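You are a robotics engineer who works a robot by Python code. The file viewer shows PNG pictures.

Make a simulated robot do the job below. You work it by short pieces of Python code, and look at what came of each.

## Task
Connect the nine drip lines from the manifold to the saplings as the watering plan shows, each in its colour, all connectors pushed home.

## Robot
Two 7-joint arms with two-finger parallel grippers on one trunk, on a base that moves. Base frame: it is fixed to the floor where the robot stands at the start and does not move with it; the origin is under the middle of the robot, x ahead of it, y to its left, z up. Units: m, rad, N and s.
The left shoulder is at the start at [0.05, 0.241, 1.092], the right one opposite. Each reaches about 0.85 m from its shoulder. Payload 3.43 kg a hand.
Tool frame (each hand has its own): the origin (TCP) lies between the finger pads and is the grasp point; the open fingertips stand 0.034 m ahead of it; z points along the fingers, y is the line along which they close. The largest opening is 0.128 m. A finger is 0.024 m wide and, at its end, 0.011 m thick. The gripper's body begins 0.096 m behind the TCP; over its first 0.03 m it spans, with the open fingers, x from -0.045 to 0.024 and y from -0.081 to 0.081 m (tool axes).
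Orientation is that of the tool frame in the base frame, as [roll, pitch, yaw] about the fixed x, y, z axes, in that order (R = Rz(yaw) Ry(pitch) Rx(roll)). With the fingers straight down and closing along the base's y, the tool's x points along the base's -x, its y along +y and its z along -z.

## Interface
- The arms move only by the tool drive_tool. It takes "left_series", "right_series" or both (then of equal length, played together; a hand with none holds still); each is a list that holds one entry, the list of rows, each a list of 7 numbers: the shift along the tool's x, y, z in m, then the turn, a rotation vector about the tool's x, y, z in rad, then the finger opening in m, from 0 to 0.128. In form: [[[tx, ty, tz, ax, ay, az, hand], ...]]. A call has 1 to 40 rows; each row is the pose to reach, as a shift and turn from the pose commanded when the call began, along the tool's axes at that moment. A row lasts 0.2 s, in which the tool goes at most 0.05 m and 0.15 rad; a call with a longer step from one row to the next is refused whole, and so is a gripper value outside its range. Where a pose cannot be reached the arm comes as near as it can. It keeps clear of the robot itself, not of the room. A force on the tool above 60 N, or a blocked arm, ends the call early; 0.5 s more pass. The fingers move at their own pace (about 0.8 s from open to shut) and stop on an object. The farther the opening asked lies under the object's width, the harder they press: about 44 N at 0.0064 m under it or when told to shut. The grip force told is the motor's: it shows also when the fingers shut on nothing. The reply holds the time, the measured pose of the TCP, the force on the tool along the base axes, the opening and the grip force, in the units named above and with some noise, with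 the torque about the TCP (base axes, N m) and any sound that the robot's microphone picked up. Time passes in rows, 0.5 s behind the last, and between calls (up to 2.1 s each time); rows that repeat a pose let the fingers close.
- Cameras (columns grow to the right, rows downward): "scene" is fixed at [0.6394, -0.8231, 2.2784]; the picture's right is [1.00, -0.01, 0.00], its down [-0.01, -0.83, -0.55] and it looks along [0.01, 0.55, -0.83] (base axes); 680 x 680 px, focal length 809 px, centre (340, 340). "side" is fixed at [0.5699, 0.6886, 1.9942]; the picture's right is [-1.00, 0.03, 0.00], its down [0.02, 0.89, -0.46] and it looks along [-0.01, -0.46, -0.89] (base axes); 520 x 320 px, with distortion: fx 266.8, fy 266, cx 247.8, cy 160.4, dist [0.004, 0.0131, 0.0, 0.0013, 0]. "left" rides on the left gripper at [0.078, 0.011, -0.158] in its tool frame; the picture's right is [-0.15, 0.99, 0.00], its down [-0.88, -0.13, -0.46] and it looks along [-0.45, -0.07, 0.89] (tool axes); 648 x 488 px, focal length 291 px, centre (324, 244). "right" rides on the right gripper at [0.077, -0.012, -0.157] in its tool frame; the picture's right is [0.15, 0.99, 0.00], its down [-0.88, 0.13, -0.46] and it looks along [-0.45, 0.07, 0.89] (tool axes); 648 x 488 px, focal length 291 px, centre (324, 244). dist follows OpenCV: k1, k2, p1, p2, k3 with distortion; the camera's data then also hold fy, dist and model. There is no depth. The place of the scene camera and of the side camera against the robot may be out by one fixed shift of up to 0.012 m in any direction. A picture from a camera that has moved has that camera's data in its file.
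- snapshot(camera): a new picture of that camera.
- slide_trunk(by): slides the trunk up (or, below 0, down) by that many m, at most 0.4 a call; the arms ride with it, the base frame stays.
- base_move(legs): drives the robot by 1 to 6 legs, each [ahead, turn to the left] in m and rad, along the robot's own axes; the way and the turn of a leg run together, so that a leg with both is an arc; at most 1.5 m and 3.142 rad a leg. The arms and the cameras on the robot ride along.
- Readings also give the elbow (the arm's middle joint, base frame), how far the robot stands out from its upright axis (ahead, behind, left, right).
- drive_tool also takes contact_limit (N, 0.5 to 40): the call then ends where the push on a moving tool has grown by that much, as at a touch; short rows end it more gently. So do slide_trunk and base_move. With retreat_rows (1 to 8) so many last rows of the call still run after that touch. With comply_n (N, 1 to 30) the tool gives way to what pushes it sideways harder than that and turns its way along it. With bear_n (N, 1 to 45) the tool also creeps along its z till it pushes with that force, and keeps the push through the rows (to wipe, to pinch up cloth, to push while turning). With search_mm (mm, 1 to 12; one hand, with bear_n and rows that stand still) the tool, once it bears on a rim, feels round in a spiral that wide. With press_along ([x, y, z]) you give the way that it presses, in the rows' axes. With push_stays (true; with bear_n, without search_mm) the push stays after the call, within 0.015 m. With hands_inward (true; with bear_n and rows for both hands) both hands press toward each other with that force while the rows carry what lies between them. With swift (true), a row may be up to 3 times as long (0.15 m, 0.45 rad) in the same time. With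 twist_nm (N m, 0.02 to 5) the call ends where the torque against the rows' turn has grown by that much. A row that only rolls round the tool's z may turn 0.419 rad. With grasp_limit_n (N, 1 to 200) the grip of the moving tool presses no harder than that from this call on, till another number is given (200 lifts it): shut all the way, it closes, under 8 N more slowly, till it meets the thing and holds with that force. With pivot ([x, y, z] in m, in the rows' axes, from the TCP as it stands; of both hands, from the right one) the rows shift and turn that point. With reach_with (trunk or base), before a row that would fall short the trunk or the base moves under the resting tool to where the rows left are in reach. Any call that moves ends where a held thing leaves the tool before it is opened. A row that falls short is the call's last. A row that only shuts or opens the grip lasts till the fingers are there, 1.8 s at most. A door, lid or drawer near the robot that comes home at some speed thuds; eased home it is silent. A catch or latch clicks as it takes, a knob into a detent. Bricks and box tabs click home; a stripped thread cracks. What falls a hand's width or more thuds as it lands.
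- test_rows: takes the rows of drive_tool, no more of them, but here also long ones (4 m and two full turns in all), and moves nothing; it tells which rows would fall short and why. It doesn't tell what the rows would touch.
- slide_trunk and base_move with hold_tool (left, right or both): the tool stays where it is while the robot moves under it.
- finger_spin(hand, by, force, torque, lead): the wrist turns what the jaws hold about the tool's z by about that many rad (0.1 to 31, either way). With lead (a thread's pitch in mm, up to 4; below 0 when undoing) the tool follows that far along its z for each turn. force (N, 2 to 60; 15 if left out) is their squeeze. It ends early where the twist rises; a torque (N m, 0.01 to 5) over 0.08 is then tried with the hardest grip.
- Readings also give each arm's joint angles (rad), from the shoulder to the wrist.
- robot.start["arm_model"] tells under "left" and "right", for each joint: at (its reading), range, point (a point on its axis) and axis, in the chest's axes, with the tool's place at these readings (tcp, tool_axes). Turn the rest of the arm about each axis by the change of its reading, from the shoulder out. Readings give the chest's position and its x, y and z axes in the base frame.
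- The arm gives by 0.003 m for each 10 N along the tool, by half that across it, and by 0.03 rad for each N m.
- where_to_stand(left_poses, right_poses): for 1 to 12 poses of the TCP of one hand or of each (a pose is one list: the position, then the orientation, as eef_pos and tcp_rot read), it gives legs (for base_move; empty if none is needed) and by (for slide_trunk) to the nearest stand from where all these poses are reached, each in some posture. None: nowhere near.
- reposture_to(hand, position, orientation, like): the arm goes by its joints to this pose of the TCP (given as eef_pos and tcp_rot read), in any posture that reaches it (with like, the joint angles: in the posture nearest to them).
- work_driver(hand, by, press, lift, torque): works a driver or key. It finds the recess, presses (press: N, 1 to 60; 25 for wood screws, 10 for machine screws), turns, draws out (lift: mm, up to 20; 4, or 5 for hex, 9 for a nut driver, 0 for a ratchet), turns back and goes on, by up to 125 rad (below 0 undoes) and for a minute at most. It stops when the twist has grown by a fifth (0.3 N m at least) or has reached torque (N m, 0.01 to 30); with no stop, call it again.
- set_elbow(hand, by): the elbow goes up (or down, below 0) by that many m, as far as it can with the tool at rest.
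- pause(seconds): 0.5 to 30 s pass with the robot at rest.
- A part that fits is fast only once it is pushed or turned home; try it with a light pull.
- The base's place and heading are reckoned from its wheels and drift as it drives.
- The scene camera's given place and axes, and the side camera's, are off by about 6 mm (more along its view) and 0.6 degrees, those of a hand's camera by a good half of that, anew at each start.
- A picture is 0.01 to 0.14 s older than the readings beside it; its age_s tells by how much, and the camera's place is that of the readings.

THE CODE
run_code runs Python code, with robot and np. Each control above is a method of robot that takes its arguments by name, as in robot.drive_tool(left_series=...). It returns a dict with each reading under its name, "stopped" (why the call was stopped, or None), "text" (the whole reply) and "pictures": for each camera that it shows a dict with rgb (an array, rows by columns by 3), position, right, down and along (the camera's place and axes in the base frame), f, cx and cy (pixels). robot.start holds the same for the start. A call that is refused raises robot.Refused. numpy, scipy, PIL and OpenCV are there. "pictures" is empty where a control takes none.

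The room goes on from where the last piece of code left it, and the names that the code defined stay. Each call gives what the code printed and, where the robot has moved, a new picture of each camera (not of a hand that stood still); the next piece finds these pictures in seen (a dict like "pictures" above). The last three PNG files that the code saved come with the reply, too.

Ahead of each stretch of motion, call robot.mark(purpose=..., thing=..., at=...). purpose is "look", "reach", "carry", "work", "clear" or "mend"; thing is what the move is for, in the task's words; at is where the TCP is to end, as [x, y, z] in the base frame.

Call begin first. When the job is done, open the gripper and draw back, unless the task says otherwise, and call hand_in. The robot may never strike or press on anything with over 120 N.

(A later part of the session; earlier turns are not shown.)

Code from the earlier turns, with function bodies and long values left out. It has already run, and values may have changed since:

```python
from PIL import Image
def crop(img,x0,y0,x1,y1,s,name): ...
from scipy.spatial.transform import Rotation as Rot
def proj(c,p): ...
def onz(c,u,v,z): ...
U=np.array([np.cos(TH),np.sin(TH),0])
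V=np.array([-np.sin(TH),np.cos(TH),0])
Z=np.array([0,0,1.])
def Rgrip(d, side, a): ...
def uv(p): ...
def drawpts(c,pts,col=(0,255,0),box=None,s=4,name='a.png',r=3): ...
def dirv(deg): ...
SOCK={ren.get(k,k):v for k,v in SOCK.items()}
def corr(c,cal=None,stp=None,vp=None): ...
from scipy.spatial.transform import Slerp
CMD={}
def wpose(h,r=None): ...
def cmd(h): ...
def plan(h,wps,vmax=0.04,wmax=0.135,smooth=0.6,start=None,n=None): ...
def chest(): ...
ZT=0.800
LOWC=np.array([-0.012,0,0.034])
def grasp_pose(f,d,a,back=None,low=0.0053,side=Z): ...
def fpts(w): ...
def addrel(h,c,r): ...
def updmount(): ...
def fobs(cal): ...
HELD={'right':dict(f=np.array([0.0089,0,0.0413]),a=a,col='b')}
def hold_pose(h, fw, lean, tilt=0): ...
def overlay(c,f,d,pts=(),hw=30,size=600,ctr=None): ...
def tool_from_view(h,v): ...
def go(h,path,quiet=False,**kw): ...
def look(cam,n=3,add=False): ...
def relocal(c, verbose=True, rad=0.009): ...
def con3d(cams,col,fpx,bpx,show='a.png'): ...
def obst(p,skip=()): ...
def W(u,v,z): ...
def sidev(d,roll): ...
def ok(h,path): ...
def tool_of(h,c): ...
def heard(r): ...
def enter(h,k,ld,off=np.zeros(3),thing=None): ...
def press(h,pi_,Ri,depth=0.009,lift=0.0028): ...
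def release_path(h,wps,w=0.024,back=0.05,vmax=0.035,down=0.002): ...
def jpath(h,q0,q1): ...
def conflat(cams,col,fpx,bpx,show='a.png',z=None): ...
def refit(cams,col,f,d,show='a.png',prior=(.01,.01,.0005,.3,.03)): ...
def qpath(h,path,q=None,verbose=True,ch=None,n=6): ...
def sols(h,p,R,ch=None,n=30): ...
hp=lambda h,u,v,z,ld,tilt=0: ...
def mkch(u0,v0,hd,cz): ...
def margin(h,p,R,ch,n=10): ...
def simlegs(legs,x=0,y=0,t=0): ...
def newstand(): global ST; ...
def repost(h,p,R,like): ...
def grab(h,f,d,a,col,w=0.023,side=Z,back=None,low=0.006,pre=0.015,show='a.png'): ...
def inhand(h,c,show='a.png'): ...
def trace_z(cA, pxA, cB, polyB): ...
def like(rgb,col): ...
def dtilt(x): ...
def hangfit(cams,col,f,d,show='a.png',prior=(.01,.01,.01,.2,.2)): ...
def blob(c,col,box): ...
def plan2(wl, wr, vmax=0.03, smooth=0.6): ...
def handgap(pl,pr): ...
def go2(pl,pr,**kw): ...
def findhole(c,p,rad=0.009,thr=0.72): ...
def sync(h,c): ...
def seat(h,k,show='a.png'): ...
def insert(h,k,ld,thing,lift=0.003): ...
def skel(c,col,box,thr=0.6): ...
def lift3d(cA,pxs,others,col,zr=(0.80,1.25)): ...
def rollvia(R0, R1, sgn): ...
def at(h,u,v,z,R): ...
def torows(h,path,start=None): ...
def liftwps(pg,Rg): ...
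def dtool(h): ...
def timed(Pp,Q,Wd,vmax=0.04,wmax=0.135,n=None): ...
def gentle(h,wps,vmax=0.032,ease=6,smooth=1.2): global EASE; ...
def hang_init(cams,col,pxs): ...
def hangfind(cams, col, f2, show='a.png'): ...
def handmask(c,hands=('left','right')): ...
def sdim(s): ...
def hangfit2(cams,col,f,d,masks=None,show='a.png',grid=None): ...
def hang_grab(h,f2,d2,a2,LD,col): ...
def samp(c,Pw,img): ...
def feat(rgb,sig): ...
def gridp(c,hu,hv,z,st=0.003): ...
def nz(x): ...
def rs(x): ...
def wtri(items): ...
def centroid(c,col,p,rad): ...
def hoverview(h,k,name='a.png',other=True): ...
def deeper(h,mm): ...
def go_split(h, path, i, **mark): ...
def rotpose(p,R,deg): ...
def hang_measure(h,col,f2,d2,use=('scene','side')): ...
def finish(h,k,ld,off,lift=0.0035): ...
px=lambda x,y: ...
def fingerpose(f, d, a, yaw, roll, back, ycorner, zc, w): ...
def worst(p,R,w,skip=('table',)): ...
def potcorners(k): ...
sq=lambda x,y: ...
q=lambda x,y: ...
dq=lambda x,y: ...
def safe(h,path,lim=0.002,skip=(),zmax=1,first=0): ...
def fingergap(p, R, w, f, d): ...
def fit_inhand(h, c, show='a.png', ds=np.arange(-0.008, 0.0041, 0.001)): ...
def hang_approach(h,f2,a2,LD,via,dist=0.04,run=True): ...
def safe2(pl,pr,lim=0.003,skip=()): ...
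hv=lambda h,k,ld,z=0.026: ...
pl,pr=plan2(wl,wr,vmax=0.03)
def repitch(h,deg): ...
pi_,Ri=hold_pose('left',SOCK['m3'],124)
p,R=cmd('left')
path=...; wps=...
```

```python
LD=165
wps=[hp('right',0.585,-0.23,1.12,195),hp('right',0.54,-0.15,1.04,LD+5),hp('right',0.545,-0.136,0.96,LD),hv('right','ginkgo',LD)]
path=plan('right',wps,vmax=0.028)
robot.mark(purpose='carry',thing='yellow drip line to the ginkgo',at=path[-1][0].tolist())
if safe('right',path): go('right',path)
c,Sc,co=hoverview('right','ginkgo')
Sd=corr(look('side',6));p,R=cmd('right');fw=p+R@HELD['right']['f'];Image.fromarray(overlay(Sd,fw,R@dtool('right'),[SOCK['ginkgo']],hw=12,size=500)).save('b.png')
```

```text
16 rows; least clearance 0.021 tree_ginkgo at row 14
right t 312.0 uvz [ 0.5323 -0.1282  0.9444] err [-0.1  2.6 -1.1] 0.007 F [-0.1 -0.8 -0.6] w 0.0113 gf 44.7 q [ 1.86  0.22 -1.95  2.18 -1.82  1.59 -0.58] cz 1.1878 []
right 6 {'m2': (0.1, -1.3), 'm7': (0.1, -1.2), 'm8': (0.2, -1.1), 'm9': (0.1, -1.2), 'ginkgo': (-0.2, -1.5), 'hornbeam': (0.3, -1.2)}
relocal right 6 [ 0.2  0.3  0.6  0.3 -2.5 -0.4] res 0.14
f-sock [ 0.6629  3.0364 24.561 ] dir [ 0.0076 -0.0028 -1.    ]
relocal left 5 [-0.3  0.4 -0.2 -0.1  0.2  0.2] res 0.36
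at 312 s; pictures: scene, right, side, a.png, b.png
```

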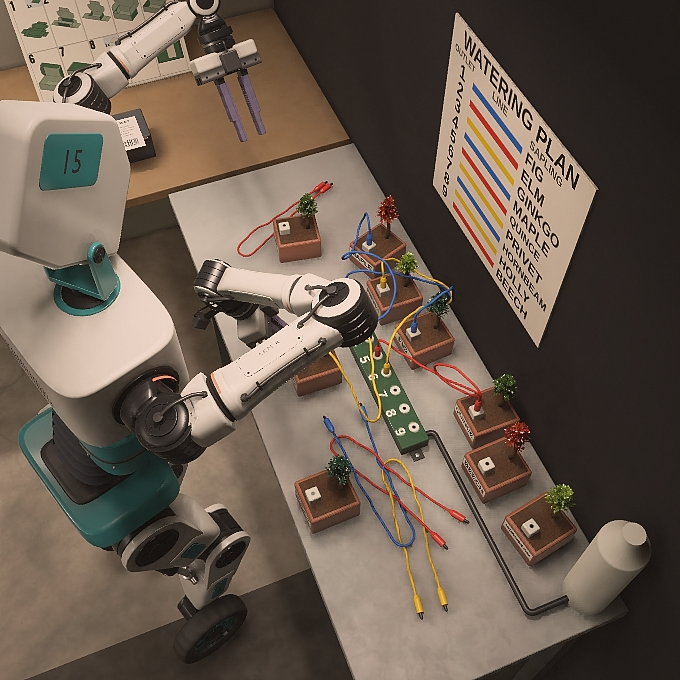

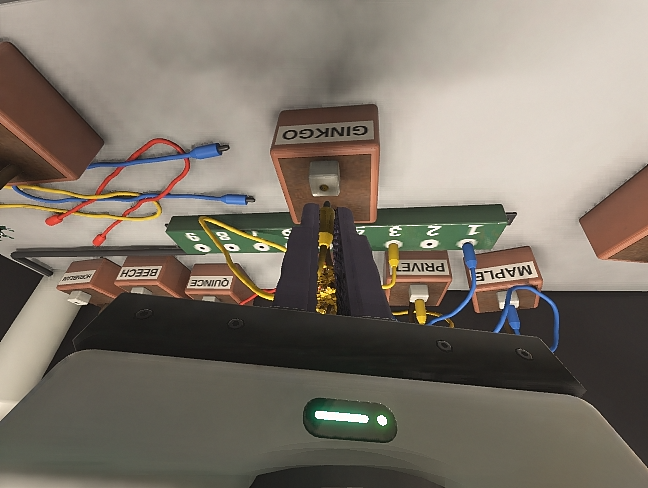

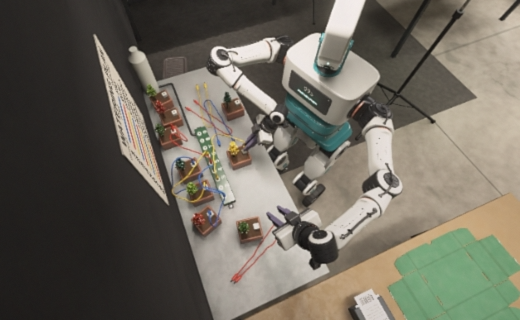

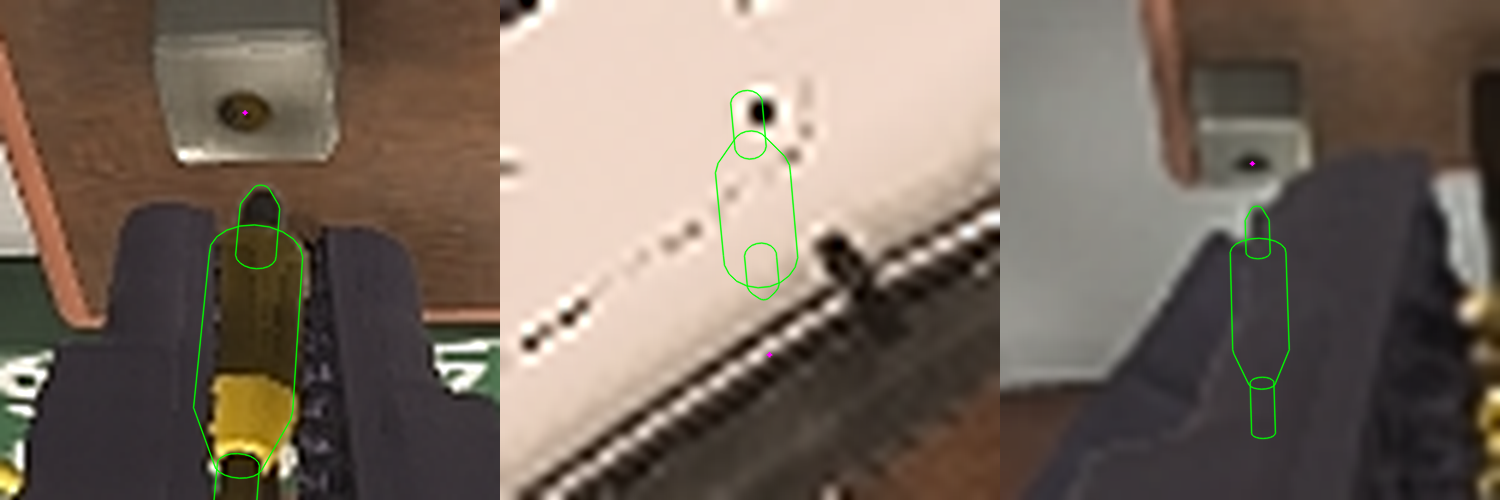

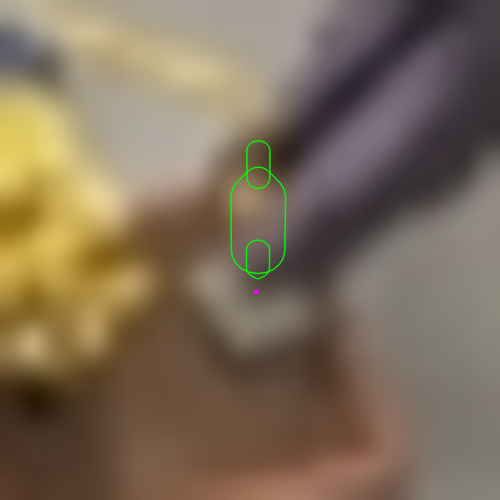

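```python
co=relocal(look('left',8));p,R=cmd('right');fw=p+R@HELD['right']['f'];dw=R@dtool('right')
u_,v_=proj(co,fw+dw*0.008);im=dict(co,rgb=np.clip(co['rgb'].astype(float)*1.8,0,255).astype(np.uint8))
drawpts(im,[fw+dw*0.011,fw+dw*0.006,SOCK['ginkgo']],box=(int(u_)-12,int(v_)-14,int(u_)+12,int(v_)+10),s=30,name='a.png',r=3)
```

```text
relocal left 5 [-0.3  0.4 -0.2 -0.1  0.2  0.2] res 0.36
at 312 s; pictures: a.png
```

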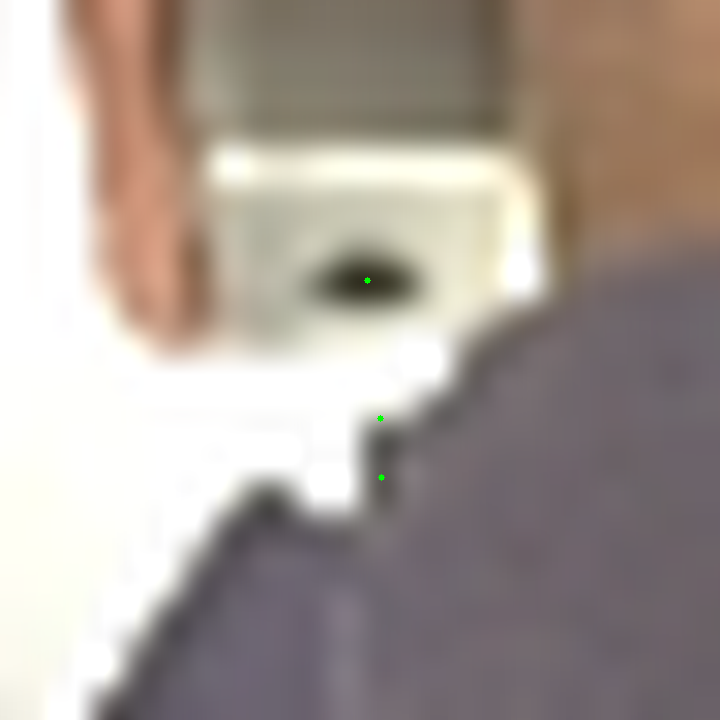

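```python
deeper('right',1.3);repitch('right',1.5)
insert('right','ginkgo',165,'yellow drip line connector into the ginkgo')
```

```text
right t 313.7 uvz [ 0.5329 -0.1326  0.9284] err [ 0.3 -1.6  2.6] 0.003 F [0.  1.8 2.9] w 0.0113 gf 43.4 q [ 1.83  0.24 -1.98  2.19 -1.85  1.56 -0.59] cz 1.1879 []
right t 316.3 uvz [ 0.5321 -0.1347  0.9223] err [-0.6 -3.8 -1.5] 0.012 F [ 0.3  0.4 -6.3] w 0.0113 gf 44.2 q [ 1.82  0.24 -1.98  2.18 -1.86  1.55 -0.59] cz 1.1878 ['heard: snap']
seated
at 316 s; pictures: scene, right, side
```

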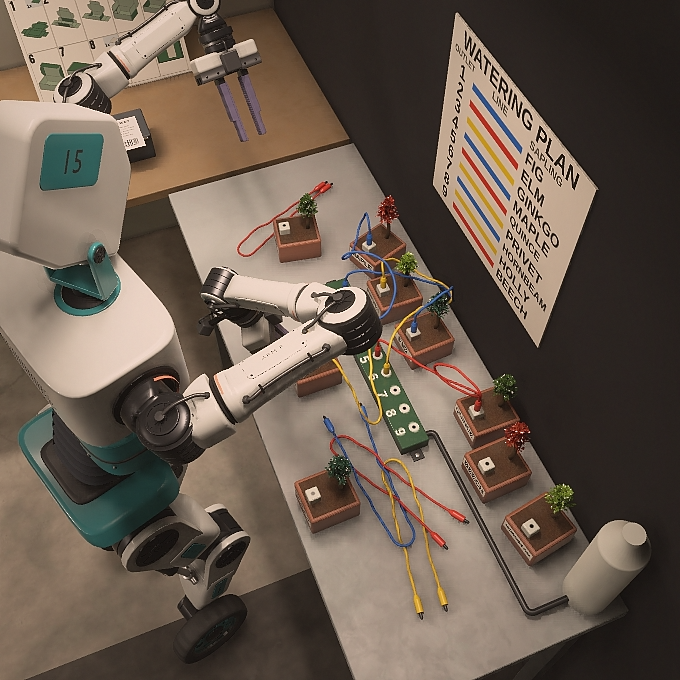

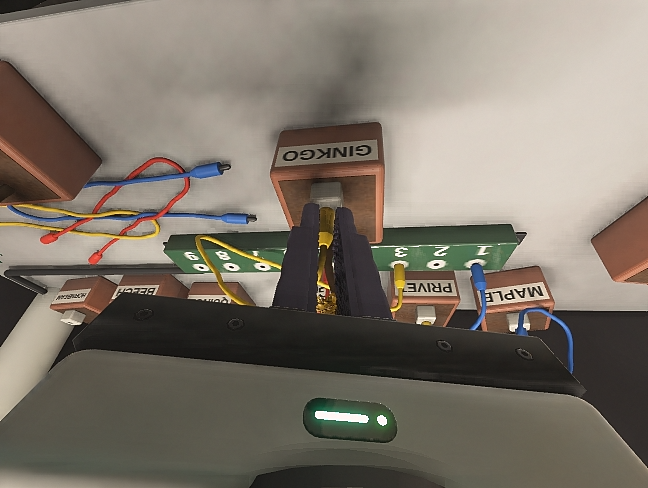

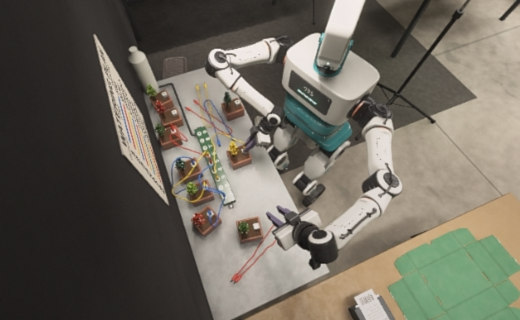

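```python
p,R=cmd('right')
wps=[(p-R[:,2]*0.075+Z*0.04,R,0.03),(*hp('right',0.56,-0.17,1.10,185)[:2],0.04),(*hp('right',0.63,-0.23,1.12,210)[:2],0.04)]
path=release_path('right',wps,back=0.04,down=0.003)
qpath('right',path,n=4)
robot.mark(purpose='clear',thing='yellow drip line at the ginkgo',at=path[-1][0].tolist())
if safe('right',path,skip=('plug_ginkgo','cube_ginkgo')): go('right',path)
Sc=corr(look('scene',6));Sd=corr(look('side',6));Rr=relocal(look('right',4))
crop(Sc['rgb'],225,165,345,270,9,'a.png');crop(Sd['rgb'],215,210,295,295,10,'b.png');crop(Rr['rgb'],150,0,550,220,3,'c.png')
```

```text
[[ 0.    1.82  0.23 -2.    2.18 -1.86  1.54 -0.58  0.    0.06]
 [ 4.    2.02  0.2  -1.85  2.22 -1.6   1.58 -0.59  0.    0.04]
 [ 8.    2.27  0.54 -1.69  2.28 -1.4   1.59 -1.14  0.    0.03]
 [13.    2.19  1.08 -1.57  2.21 -1.42  1.55 -2.18  0.    0.11]] maxerr 0.0 minclear 0.029
14 rows; least clearance 0.028 pot_ginkgo at row 0
right t 319.6 uvz [ 0.617  -0.2427  1.1597] err [ 3.  -3.4 -0.4] 0.004 F [ 0.4  0.8 -0.4] w 0.0402 gf 0.0 q [ 2.08  1.08 -1.44  2.2  -1.44  1.6  -2.19] cz 1.1852 []
relocal right 6 [-0.7 -0.1  0.3  0.9  2.  -1.1] res 0.07
at 320 s; pictures: scene, right, side, a.png, b.png, c.png
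```

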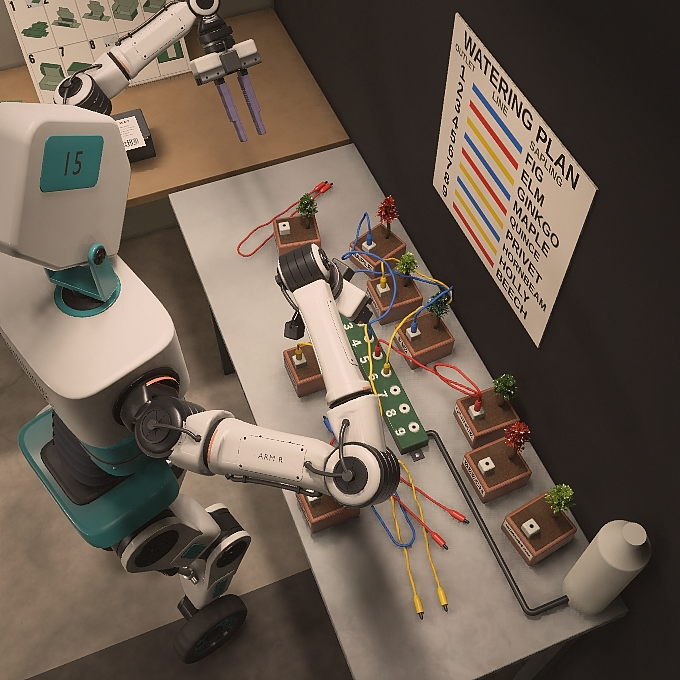

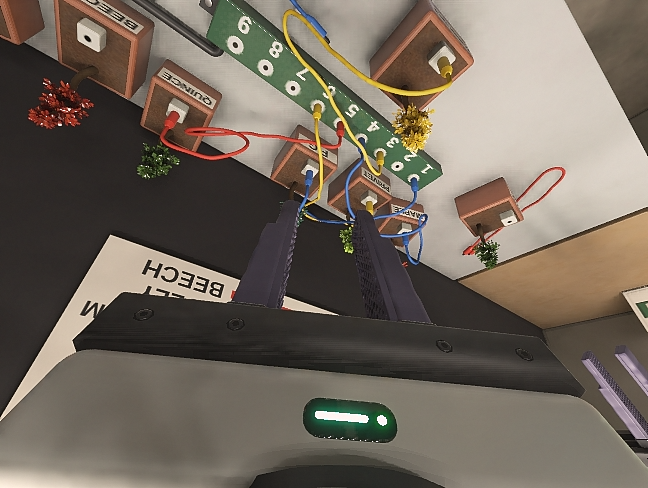

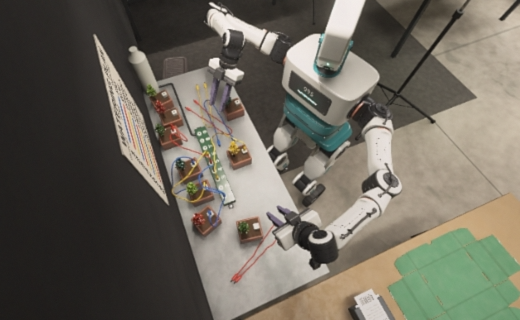

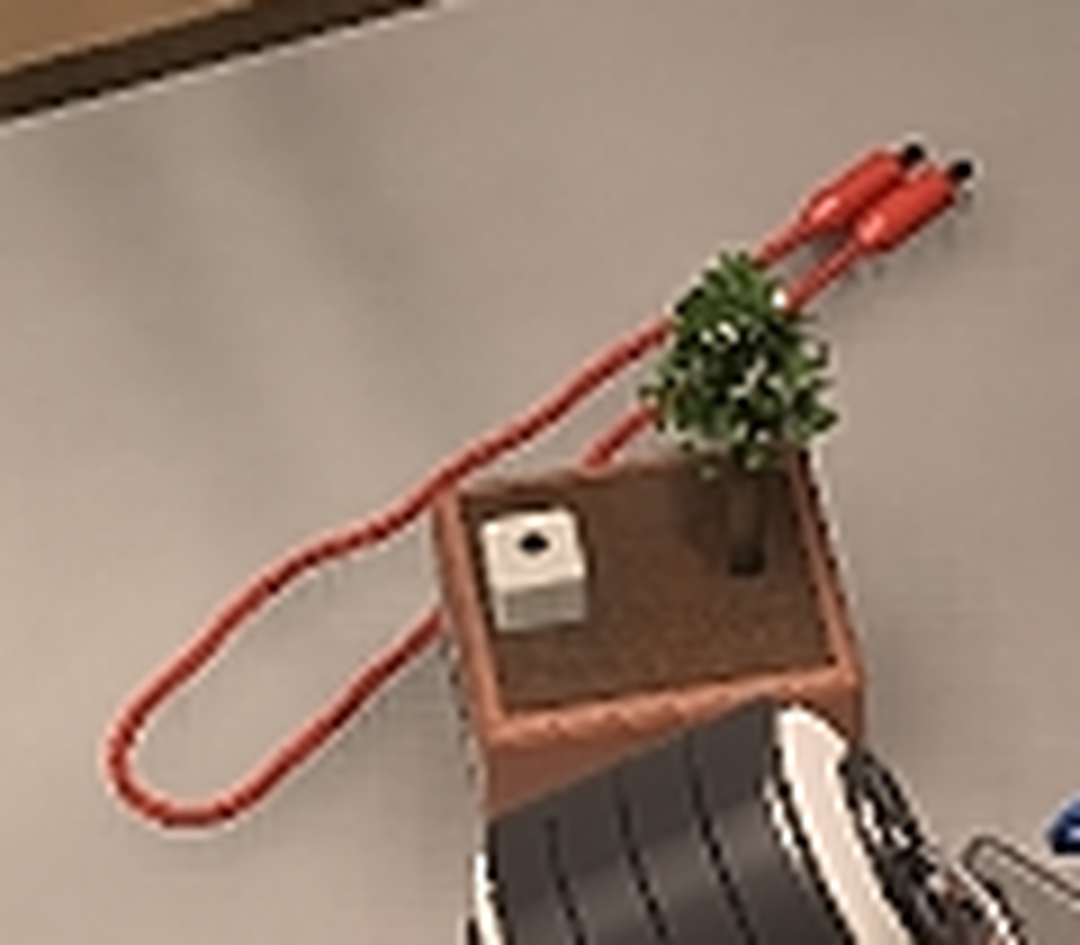

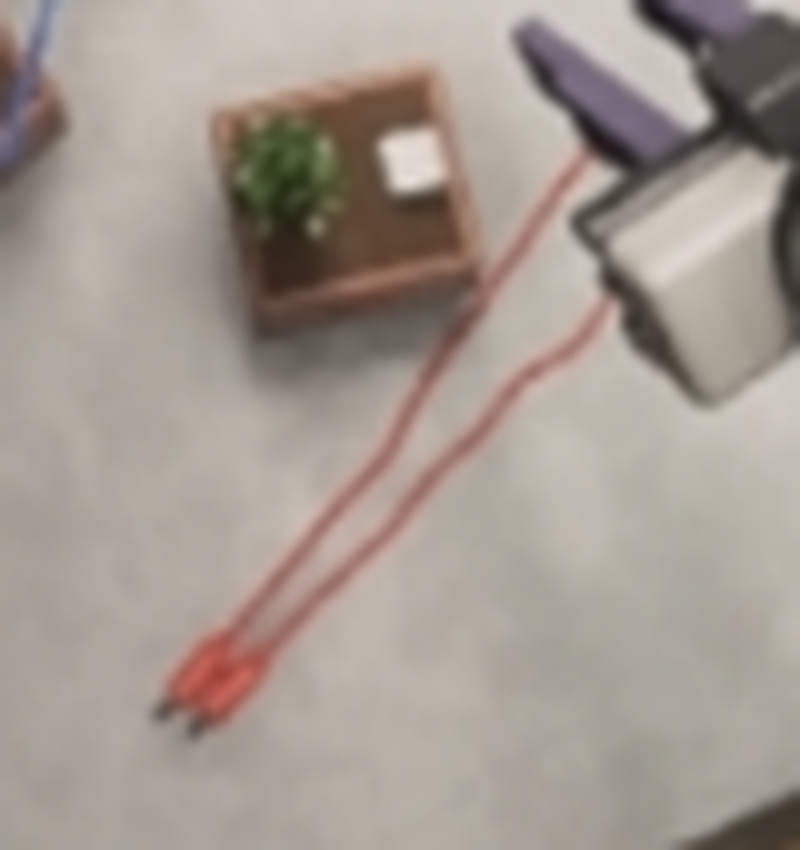

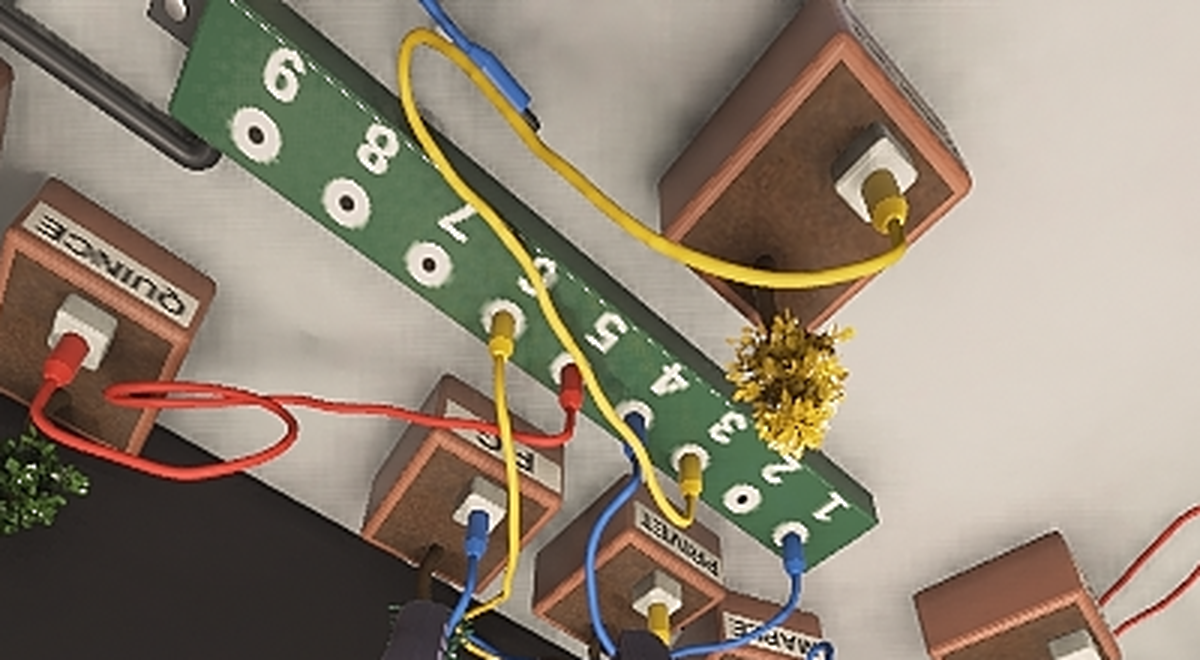

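```python
s9=lambda x,y:(225+x/9-0.44,165+y/9-0.44);z=ZT+0.006
fR=onz(Sc,*s9(893,164),z);bR=onz(Sc,*s9(806,220),z);fO=onz(Sc,*s9(942,181),z);bO=onz(Sc,*s9(858,248),z)
dR=(fR-bR)/np.linalg.norm(fR-bR);svR=np.cross(Z,dR);print(uv(fR),np.degrees(np.arctan2(dR@V,dR@U)),uv(fO),(fO-fR)@dR,(fO-fR)@svR)
def rel(x):return np.array([(x-fR)@dR,(x-fR)@svR]).round(4)
print('target leg',[rel(onz(Sc,*s9(*p_),ZT+0.0025)) for p_ in((760,260),(665,330),(600,370),(540,418),(470,458),(380,530))])
print('other leg',[rel(onz(Sc,*s9(*p_),ZT+0.0025)) for p_ in((795,300),(650,412),(592,460),(435,620))])
ch=chest()
def rfinger(f,d,a,yaw,back,yin,zc,w,roll=0):
    # pose that puts the middle between the fingers' lowest edges at (back behind f, yin to the left, zc over the table)
    dd=Rot.from_rotvec(Z*np.radians(yaw)).apply(d);R=Rgrip(dd,sidev(dd,roll),a);q=f-d*back+np.cross(Z,d)*yin
    return np.r_[q[:2],ZT+zc]-R@LOWC,R,w
for a_ in(45,50,55):
    for yw in(-15,-25,-35):
        p,R,w=rfinger(fR,dR,np.radians(a_),yw,0.085,0.003,0.0015,0.014);p2,R2,_=rfinger(fR,dR,np.radians(a_),yw,0.0,0.045,0.0015,0.02)
        print(a_,yw,worst(p,R,w),margin('left',p,R,ch),'|',worst(p2,R2,0.02),margin('left',p2,R2,ch))
```

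```text
[0.7995 0.3743 0.806 ] 20.337502966873206 [0.8098 0.3632 0.806 ] 0.005790468772315029 -0.014015390310480626
target leg [array([-0.0493, -0.0003]), array([-0.0859, -0.0028]), array([-0.1087, -0.0023]), array([-0.1322, -0.0049]), array([-0.1556, -0.0035]), array([-0.1901, -0.0073])]
other leg [array([-0.052 , -0.0182]), array([-0.1086, -0.0232]), array([-0.1316, -0.0261]), array([-0.1994, -0.0419])]
45 -15 0.027 pot_elm [-0.02   0.076 -0.103] 0.80+ | 0.084 pot_elm [-0.02   0.076 -0.103] far0.61
45 -25 0.037 pot_elm [-0.02   0.076 -0.103] 1.09+ | 0.098 pot_elm [-0.02   0.076 -0.103] far0.63
45 -35 0.054 pot_elm [-0.02   0.076 -0.103] 0.93+ | 0.115 pot_elm [-0.02   0.076 -0.103] far0.65
50 -15 0.020 pot_elm [-0.02   0.076 -0.103] 0.64- | 0.079 pot_elm [-0.02   0.076 -0.103] 0.48+
50 -25 0.035 pot_elm [-0.02   0.076 -0.103] 1.13+ | 0.094 pot_elm [-0.02   0.076 -0.103] far0.62
50 -35 0.054 pot_elm [-0.02   0.076 -0.103] 0.96+ | 0.113 pot_elm [-0.02   0.076 -0.103] far0.64
55 -15 0.016 pot_elm [-0.02   0.076 -0.103] 0.84- | 0.073 pot_elm [-0.02   0.076 -0.125] 0.57+
55 -25 0.035 pot_elm [-0.02   0.076 -0.103] 1.15+ | 0.092 pot_elm [-0.02   0.076 -0.103] far0.61
55 -35 0.056 pot_elm [-0.02   0.076 -0.103] 0.97+ | 0.112 pot_elm [-0.02   0.076 -0.103] far0.64
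at 320 s; pictures: none, as the robot has not moved
```

```python
aR=np.radians(55);THING='red drip line for outlet 2 and elm'
pl_,Rl_,_=rfinger(fR,dR,aR,-13,0.065,0.004,0.0015,0.016)
sl=Slerp([0,1],Rot.from_matrix([cmd('left')[1],Rl_]))
path=plan('left',[(W(0.64,0.36,1.06),sl(0.45).as_matrix(),0.02),(pl_+Z*0.11+V*0.02,sl(0.88).as_matrix(),0.016),(pl_+Z*0.028,Rl_,0.016)],vmax=0.034)
qpath('left',path)
robot.mark(purpose='reach',thing=THING,at=pl_.tolist())
if safe('left',path,0.01): go('left',path)
L=relocal(look('left',4));crop(L['rgb'],250,110,400,290,6,'a.png')
```

```text
[[ 0.    1.8   0.66 -1.45  0.75  2.19 -1.85 -1.47  0.    0.23]
 [ 3.    1.78  0.66 -1.46  0.8   1.96 -1.74 -1.83  0.    0.23]
 [ 6.    1.72  0.75 -1.46  0.96  1.77 -1.53 -2.11  0.    0.25]
 [10.    1.56  0.84 -1.46  1.22  1.49 -1.14 -2.35  0.    0.26]
 [13.    1.41  0.86 -1.5   1.3   1.25 -0.78 -2.5   0.    0.19]
 [17.    1.2   0.83 -1.61  1.28  0.69 -0.35 -2.28  0.    0.13]] maxerr 0.0 minclear 0.135
18 rows; least clearance 0.031 table at row 17
left t 323.7 uvz [0.7163 0.3533 0.8586] err [-0.   0.6 -0.2] 0.013 F [-0.6  0.6 -0.3] w 0.0167 gf 0.1 q [ 1.25  0.82 -1.69  1.27  0.71 -0.32 -2.26] cz 1.185 []
at 324 s; pictures: scene, left, side, a.png
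```

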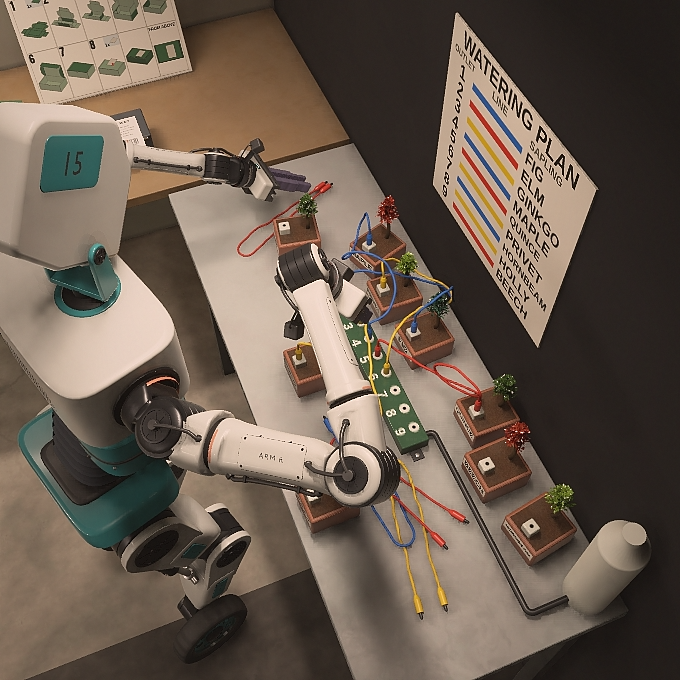

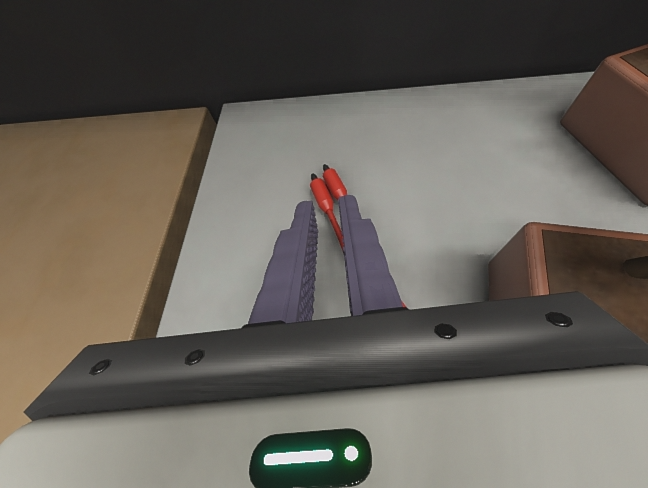

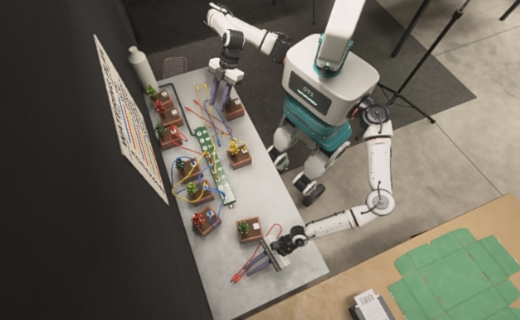

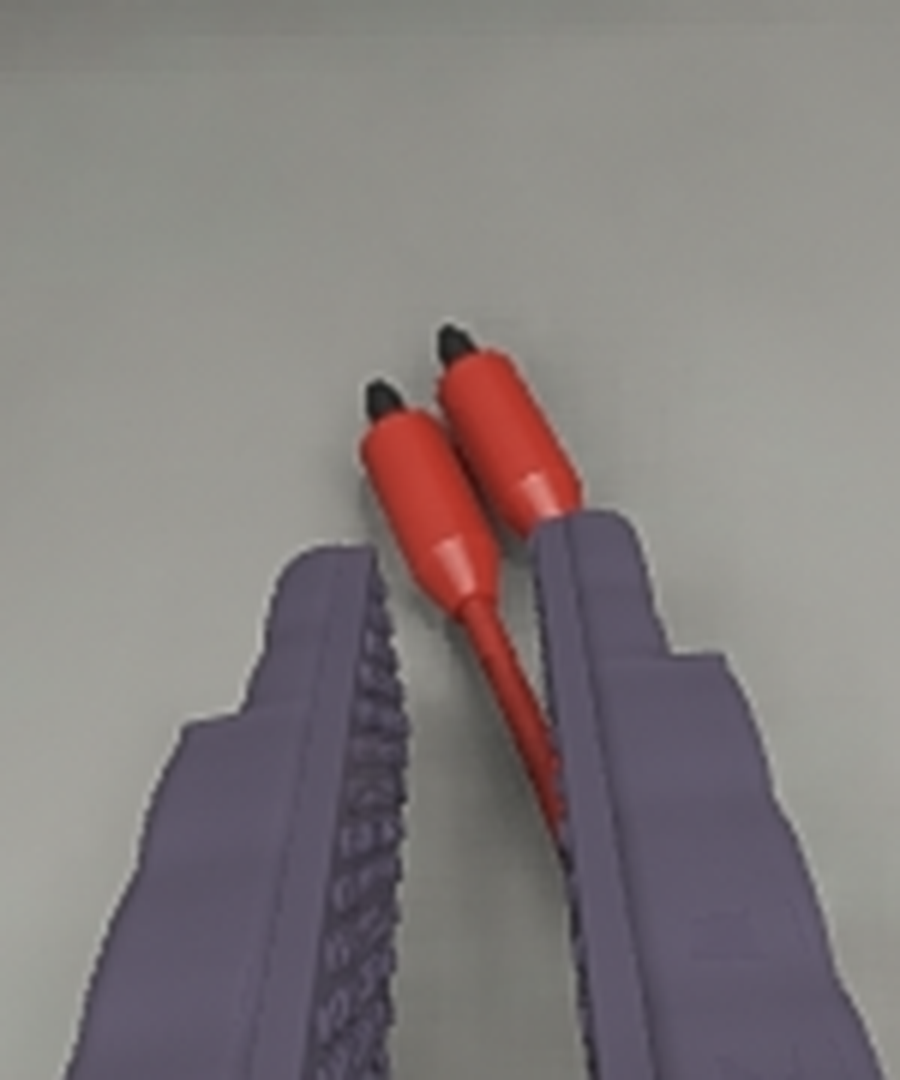

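```python
q=lambda x,y:(250+x/6-0.42,110+y/6-0.42)
fR0,dR0=fR,dR
fR=onz(L,*q(398,440),ZT+0.0065);bR=onz(L,*q(476,608),ZT+0.0055);dR=(fR-bR)*[1,1,0];dR/=np.linalg.norm(dR);svR=np.cross(Z,dR)
fO=onz(L,*q(473,380),ZT+0.0065)
print(uv(fR),np.degrees(np.arctan2(dR@V,dR@U)),'other',rel(fO),'shift vs scene',uv(fR-fR0)*1000)
print('hose',[rel(onz(L,*q(*p_),ZT+zz)) for p_,zz in(((476,608),.0055),((510,690),.004),((545,770),.003),((562,815),.0025))])
off=(fR-fR0)*[1,1,0]
print('scene target leg',[rel(onz(Sc,*s9(*p_),ZT+0.0025)+off) for p_ in((760,260),(665,330),(600,370))])
print('scene other leg',[rel(onz(Sc,*s9(*p_),ZT+0.0025)+off) for p_ in((858,248),(795,300),(650,412))])
p,R=tool_of('left',L);print('cam vs odo',uv(p-wpose('left')[0])*1000)
Image.fromarray(overlay(L,fR,dR,hw=40,size=600)).save('a.png')
```

```text
[0.8003 0.3733 0.8065] 23.105216407991673 other [ 0.0056 -0.0141] shift vs scene [ 0.8221 -1.0249  0.5   ]
hose [array([-0.0318, -0.    ]), array([-0.0453,  0.0004]), array([-0.0582,  0.0005]), array([-0.0651,  0.001 ])]
scene target leg [array([-0.0493,  0.0021]), array([-0.0859,  0.0013]), array([-0.1087,  0.003 ])]
scene other leg [array([-0.0269, -0.0137]), array([-0.0528, -0.0157]), array([-0.1096, -0.018 ])]
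cam vs odo [1.8061 0.5265 0.4988]
at 324 s; pictures: a.png
```

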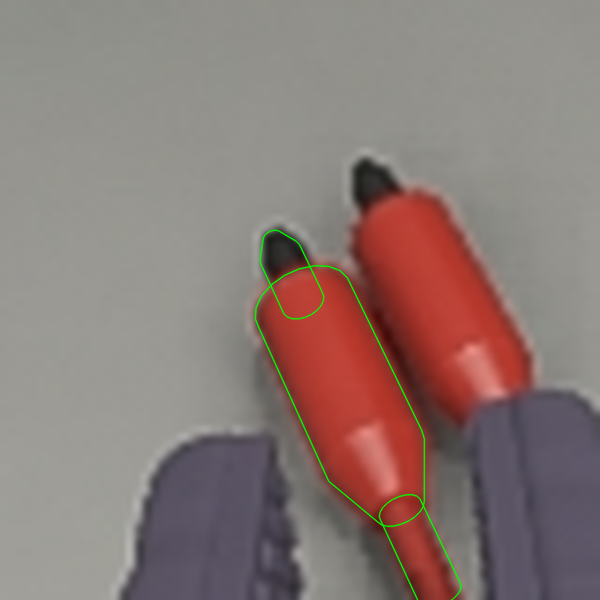

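```python
sync('left',L);CMD['left']=tool_of('left',L)
path=[rfinger(fR,dR,aR,yw,bk_,y_,zc,w_) for yw,bk_,y_,zc,w_ in[(-15,.066,.0045,.016,.016),(-15,.066,.0045,.007,.016),(-15,.066,.0045,.0014,.016),(-15,.062,.011,.0014,.016),(-15,.054,.021,.0014,.017),(-15,.046,.032,.0014,.019),(-15,.040,.043,.0014,.021),(-15,.039,.040,.0014,.022)]]
qpath('left',path,n=3)
robot.mark(purpose='reach',thing=THING+': part the two connectors',at=path[-1][0].tolist())
if safe('left',path,0.008,skip=('table',)): go('left',path,contact_limit=7)
L=relocal(look('left',4));crop(L['rgb'],250,110,400,290,6,'a.png')
```

```text
[[ 0.    1.19  0.81 -1.63  1.26  0.58 -0.34 -2.16  0.    0.12]
 [ 3.    1.2   0.78 -1.69  1.2   0.56 -0.28 -2.11  0.    0.11]
 [ 7.    1.34  0.72 -1.96  1.02  0.74 -0.11 -2.11  0.    0.12]] maxerr 0.0 minclear 0.112
8 rows; least clearance 0.008 pot_elm at row 2
left t 327.3 uvz [0.7265 0.3914 0.8289] err [-1.5 -0.4 -1.8] 0.007 F [-0.4 -0.2  0. ] w 0.0216 gf 0.1 q [ 1.28  0.74 -1.83  1.03  0.81 -0.15 -2.27] cz 1.185 []
at 327 s; pictures: scene, left, side, a.png
```

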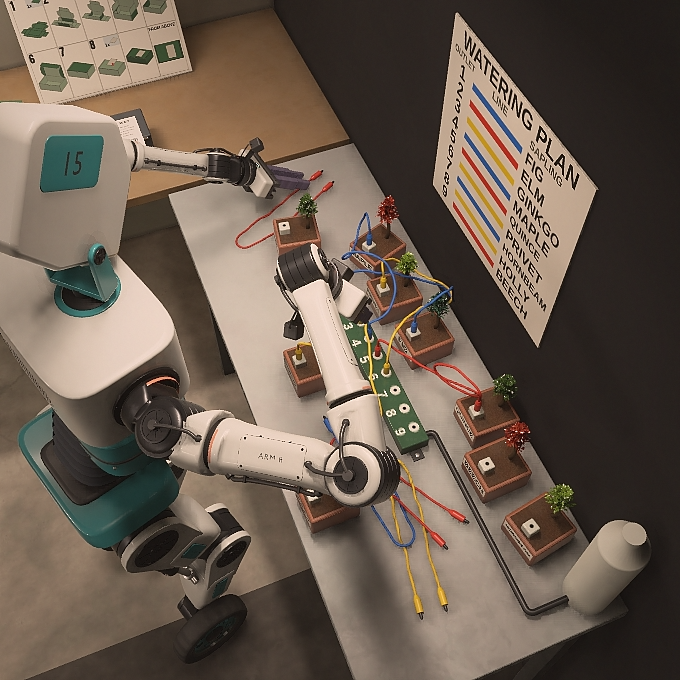

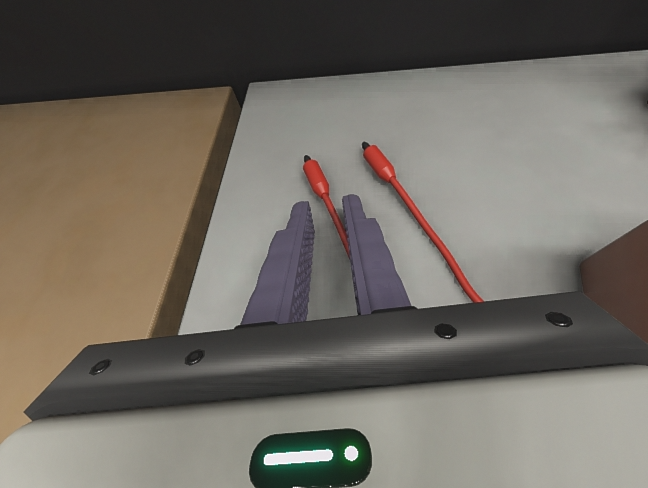

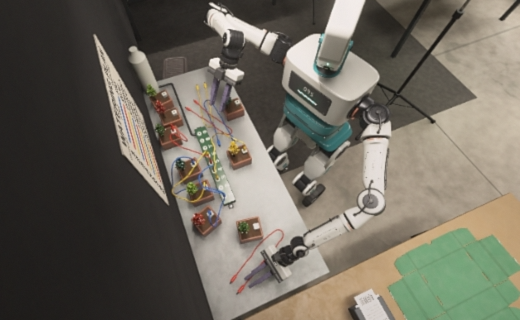

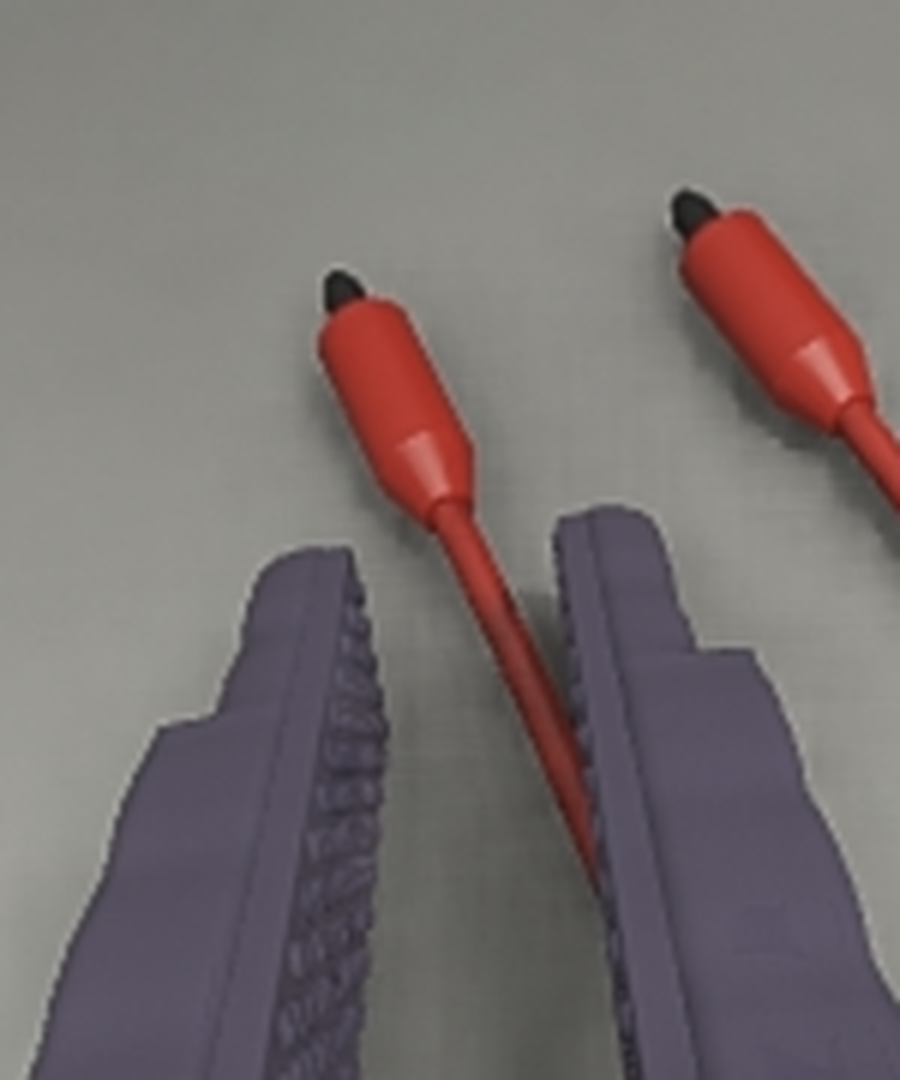

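```python
fA,dA=conflat([L],'r',q(360,335),q(450,512),show='a.png');CMD['left']=tool_of('left',L)
ya=np.degrees(np.arctan2(dA@V,dA@U));p,R=cmd('left')
for a_ in(55,58):
    dd=dirv(ya);pg,Rg=grasp_pose(fA,dd,np.radians(a_),low=0.0055,back=0.024*np.cos(np.radians(a_))+0.004)
    path=plan('left',[(p+(pg-p)*0.35+Z*0.011,Slerp([0,1],Rot.from_matrix([R,Rg]))(0.6).as_matrix(),0.024),(pg+Z*0.009,Rg,0.024),(pg,Rg,0.024)],vmax=0.012,smooth=0.15)
    qpath('left',path,n=4);print(safe('left',path,0.008,skip=('table',)),[round(fingergap(*x,fA,dA),4) for x in path])
```

```text
f [0.8033 0.4126 0.8067] yaw,pitch [24.7  0.7] err 0.013
[[ 0.    1.24  0.73 -1.75  1.04  0.72 -0.22 -2.21  0.    0.12]
 [ 1.    1.19  0.7  -1.61  1.05  0.59 -0.37 -2.11  0.    0.11]
 [ 3.    1.19  0.59 -1.58  0.92  0.54 -0.45 -2.03  0.    0.08]
 [ 5.    1.18  0.53 -1.58  0.84  0.52 -0.44 -2.01  0.    0.07]] maxerr 0.0 minclear 0.074
6 rows; least clearance 0.033 tree_elm at row 4
True [np.float64(0.0017), np.float64(0.0049), np.float64(0.0076), np.float64(0.0055), np.float64(0.0059), np.float64(0.006)]
[[ 0.    1.22  0.73 -1.72  1.04  0.69 -0.22 -2.2   0.    0.12]
 [ 1.    1.14  0.7  -1.54  1.05  0.5  -0.37 -2.08  0.    0.11]
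 [ 3.    1.12  0.59 -1.48  0.94  0.38 -0.45 -1.97  0.    0.08]
 [ 5.    1.11  0.54 -1.48  0.86  0.34 -0.44 -1.92  0.    0.07]] maxerr 0.0 minclear 0.069
6 rows; least clearance 0.032 pot_elm at row 5
True [np.float64(0.0016), np.float64(0.0051), np.float64(0.0075), np.float64(0.0054), np.float64(0.0059), np.float64(0.006)]
at 327 s; pictures: scene, side, a.png
```

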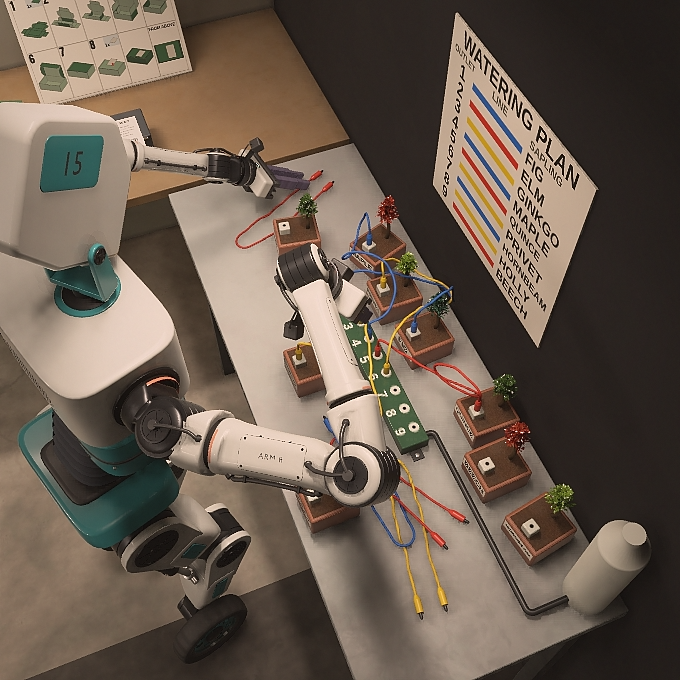

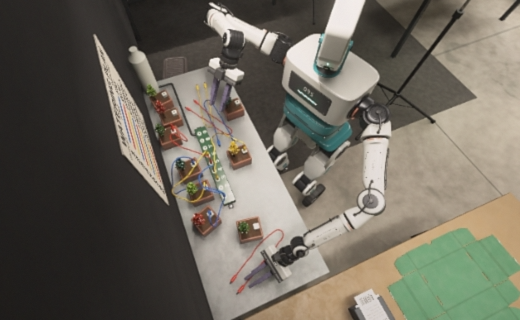

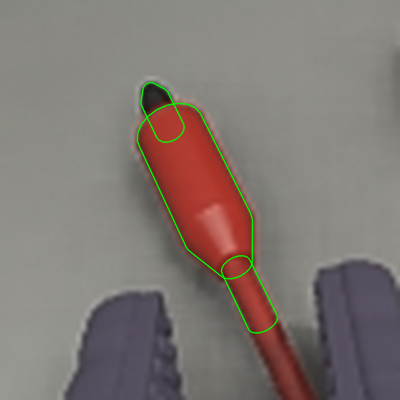

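```python
def report_grip(h):
    a_=HELD[h]['a'];dt=dtool(h);st_=np.array([np.sin(a_),0,-np.cos(a_)]);ft=HELD[h]['f']
    for n,x in(('front corner',np.array([.012,0,.034])),('low corner',LOWC)):print(n,'behind face',((ft-x)@dt*1000).round(1),'off axis',((x-ft)@st_*1000).round(1))
def after_grab(h,f,d,col):
    c=relocal(look(h,3),verbose=False);p,R=tool_of(h,c)
    ft=R.T@(f-p);dt=R.T@d;HELD[h]=dict(f=ft*[1,0,1],a=np.arctan2(dt[2],dt[0]),col=col);CMD[h]=(p,R);print('in hand',(ft*1000).round(1))
    ft=fit_inhand(h,c);HELD[h]['f']=ft*[1,0,1];report_grip(h);return c
aR=np.radians(56);dd=dirv(ya);pg,Rg=grasp_pose(fA,dd,aR,low=0.0055,back=0.024*np.cos(aR)+0.004)
p0=p-np.cross(Z,dA)*0.003+Z*0.003
path=[(p0,R,0.024)]+plan('left',[(p+(pg-p)*0.35+Z*0.011,Slerp([0,1],Rot.from_matrix([R,Rg]))(0.6).as_matrix(),0.024),(pg+Z*0.009,Rg,0.024),(pg,Rg,0.024)],vmax=0.012,smooth=0.15,start=(p0,R))
path+=[(pg,Rg,0.024),(pg,Rg,0),(pg,Rg,0)]
robot.mark(purpose='reach',thing=THING,at=pg.tolist())
if safe('left',path,0.008,skip=('table',)):
    go('left',path);c=after_grab('left',fA,dd,'r')
```

```text
10 rows; least clearance 0.033 tree_elm at row 5
left t 329.9 uvz [0.7703 0.396  0.8314] err [ 2.3 -0.3  1.3] 0.006 F [-0.3 -0.3 -0.2] w 0.011 gf 44.3 q [ 1.15  0.53 -1.52  0.85  0.46 -0.45 -2.  ] cz 1.185 []
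in hand [ 0.7 -2.  44.9]
axial shift [ 1.3 -0.6] err 0.066
front corner behind face 4.0 off axis 15.5
low corner behind face 17.4 off axis -4.4
at 330 s; pictures: scene, left, side, a.png
```

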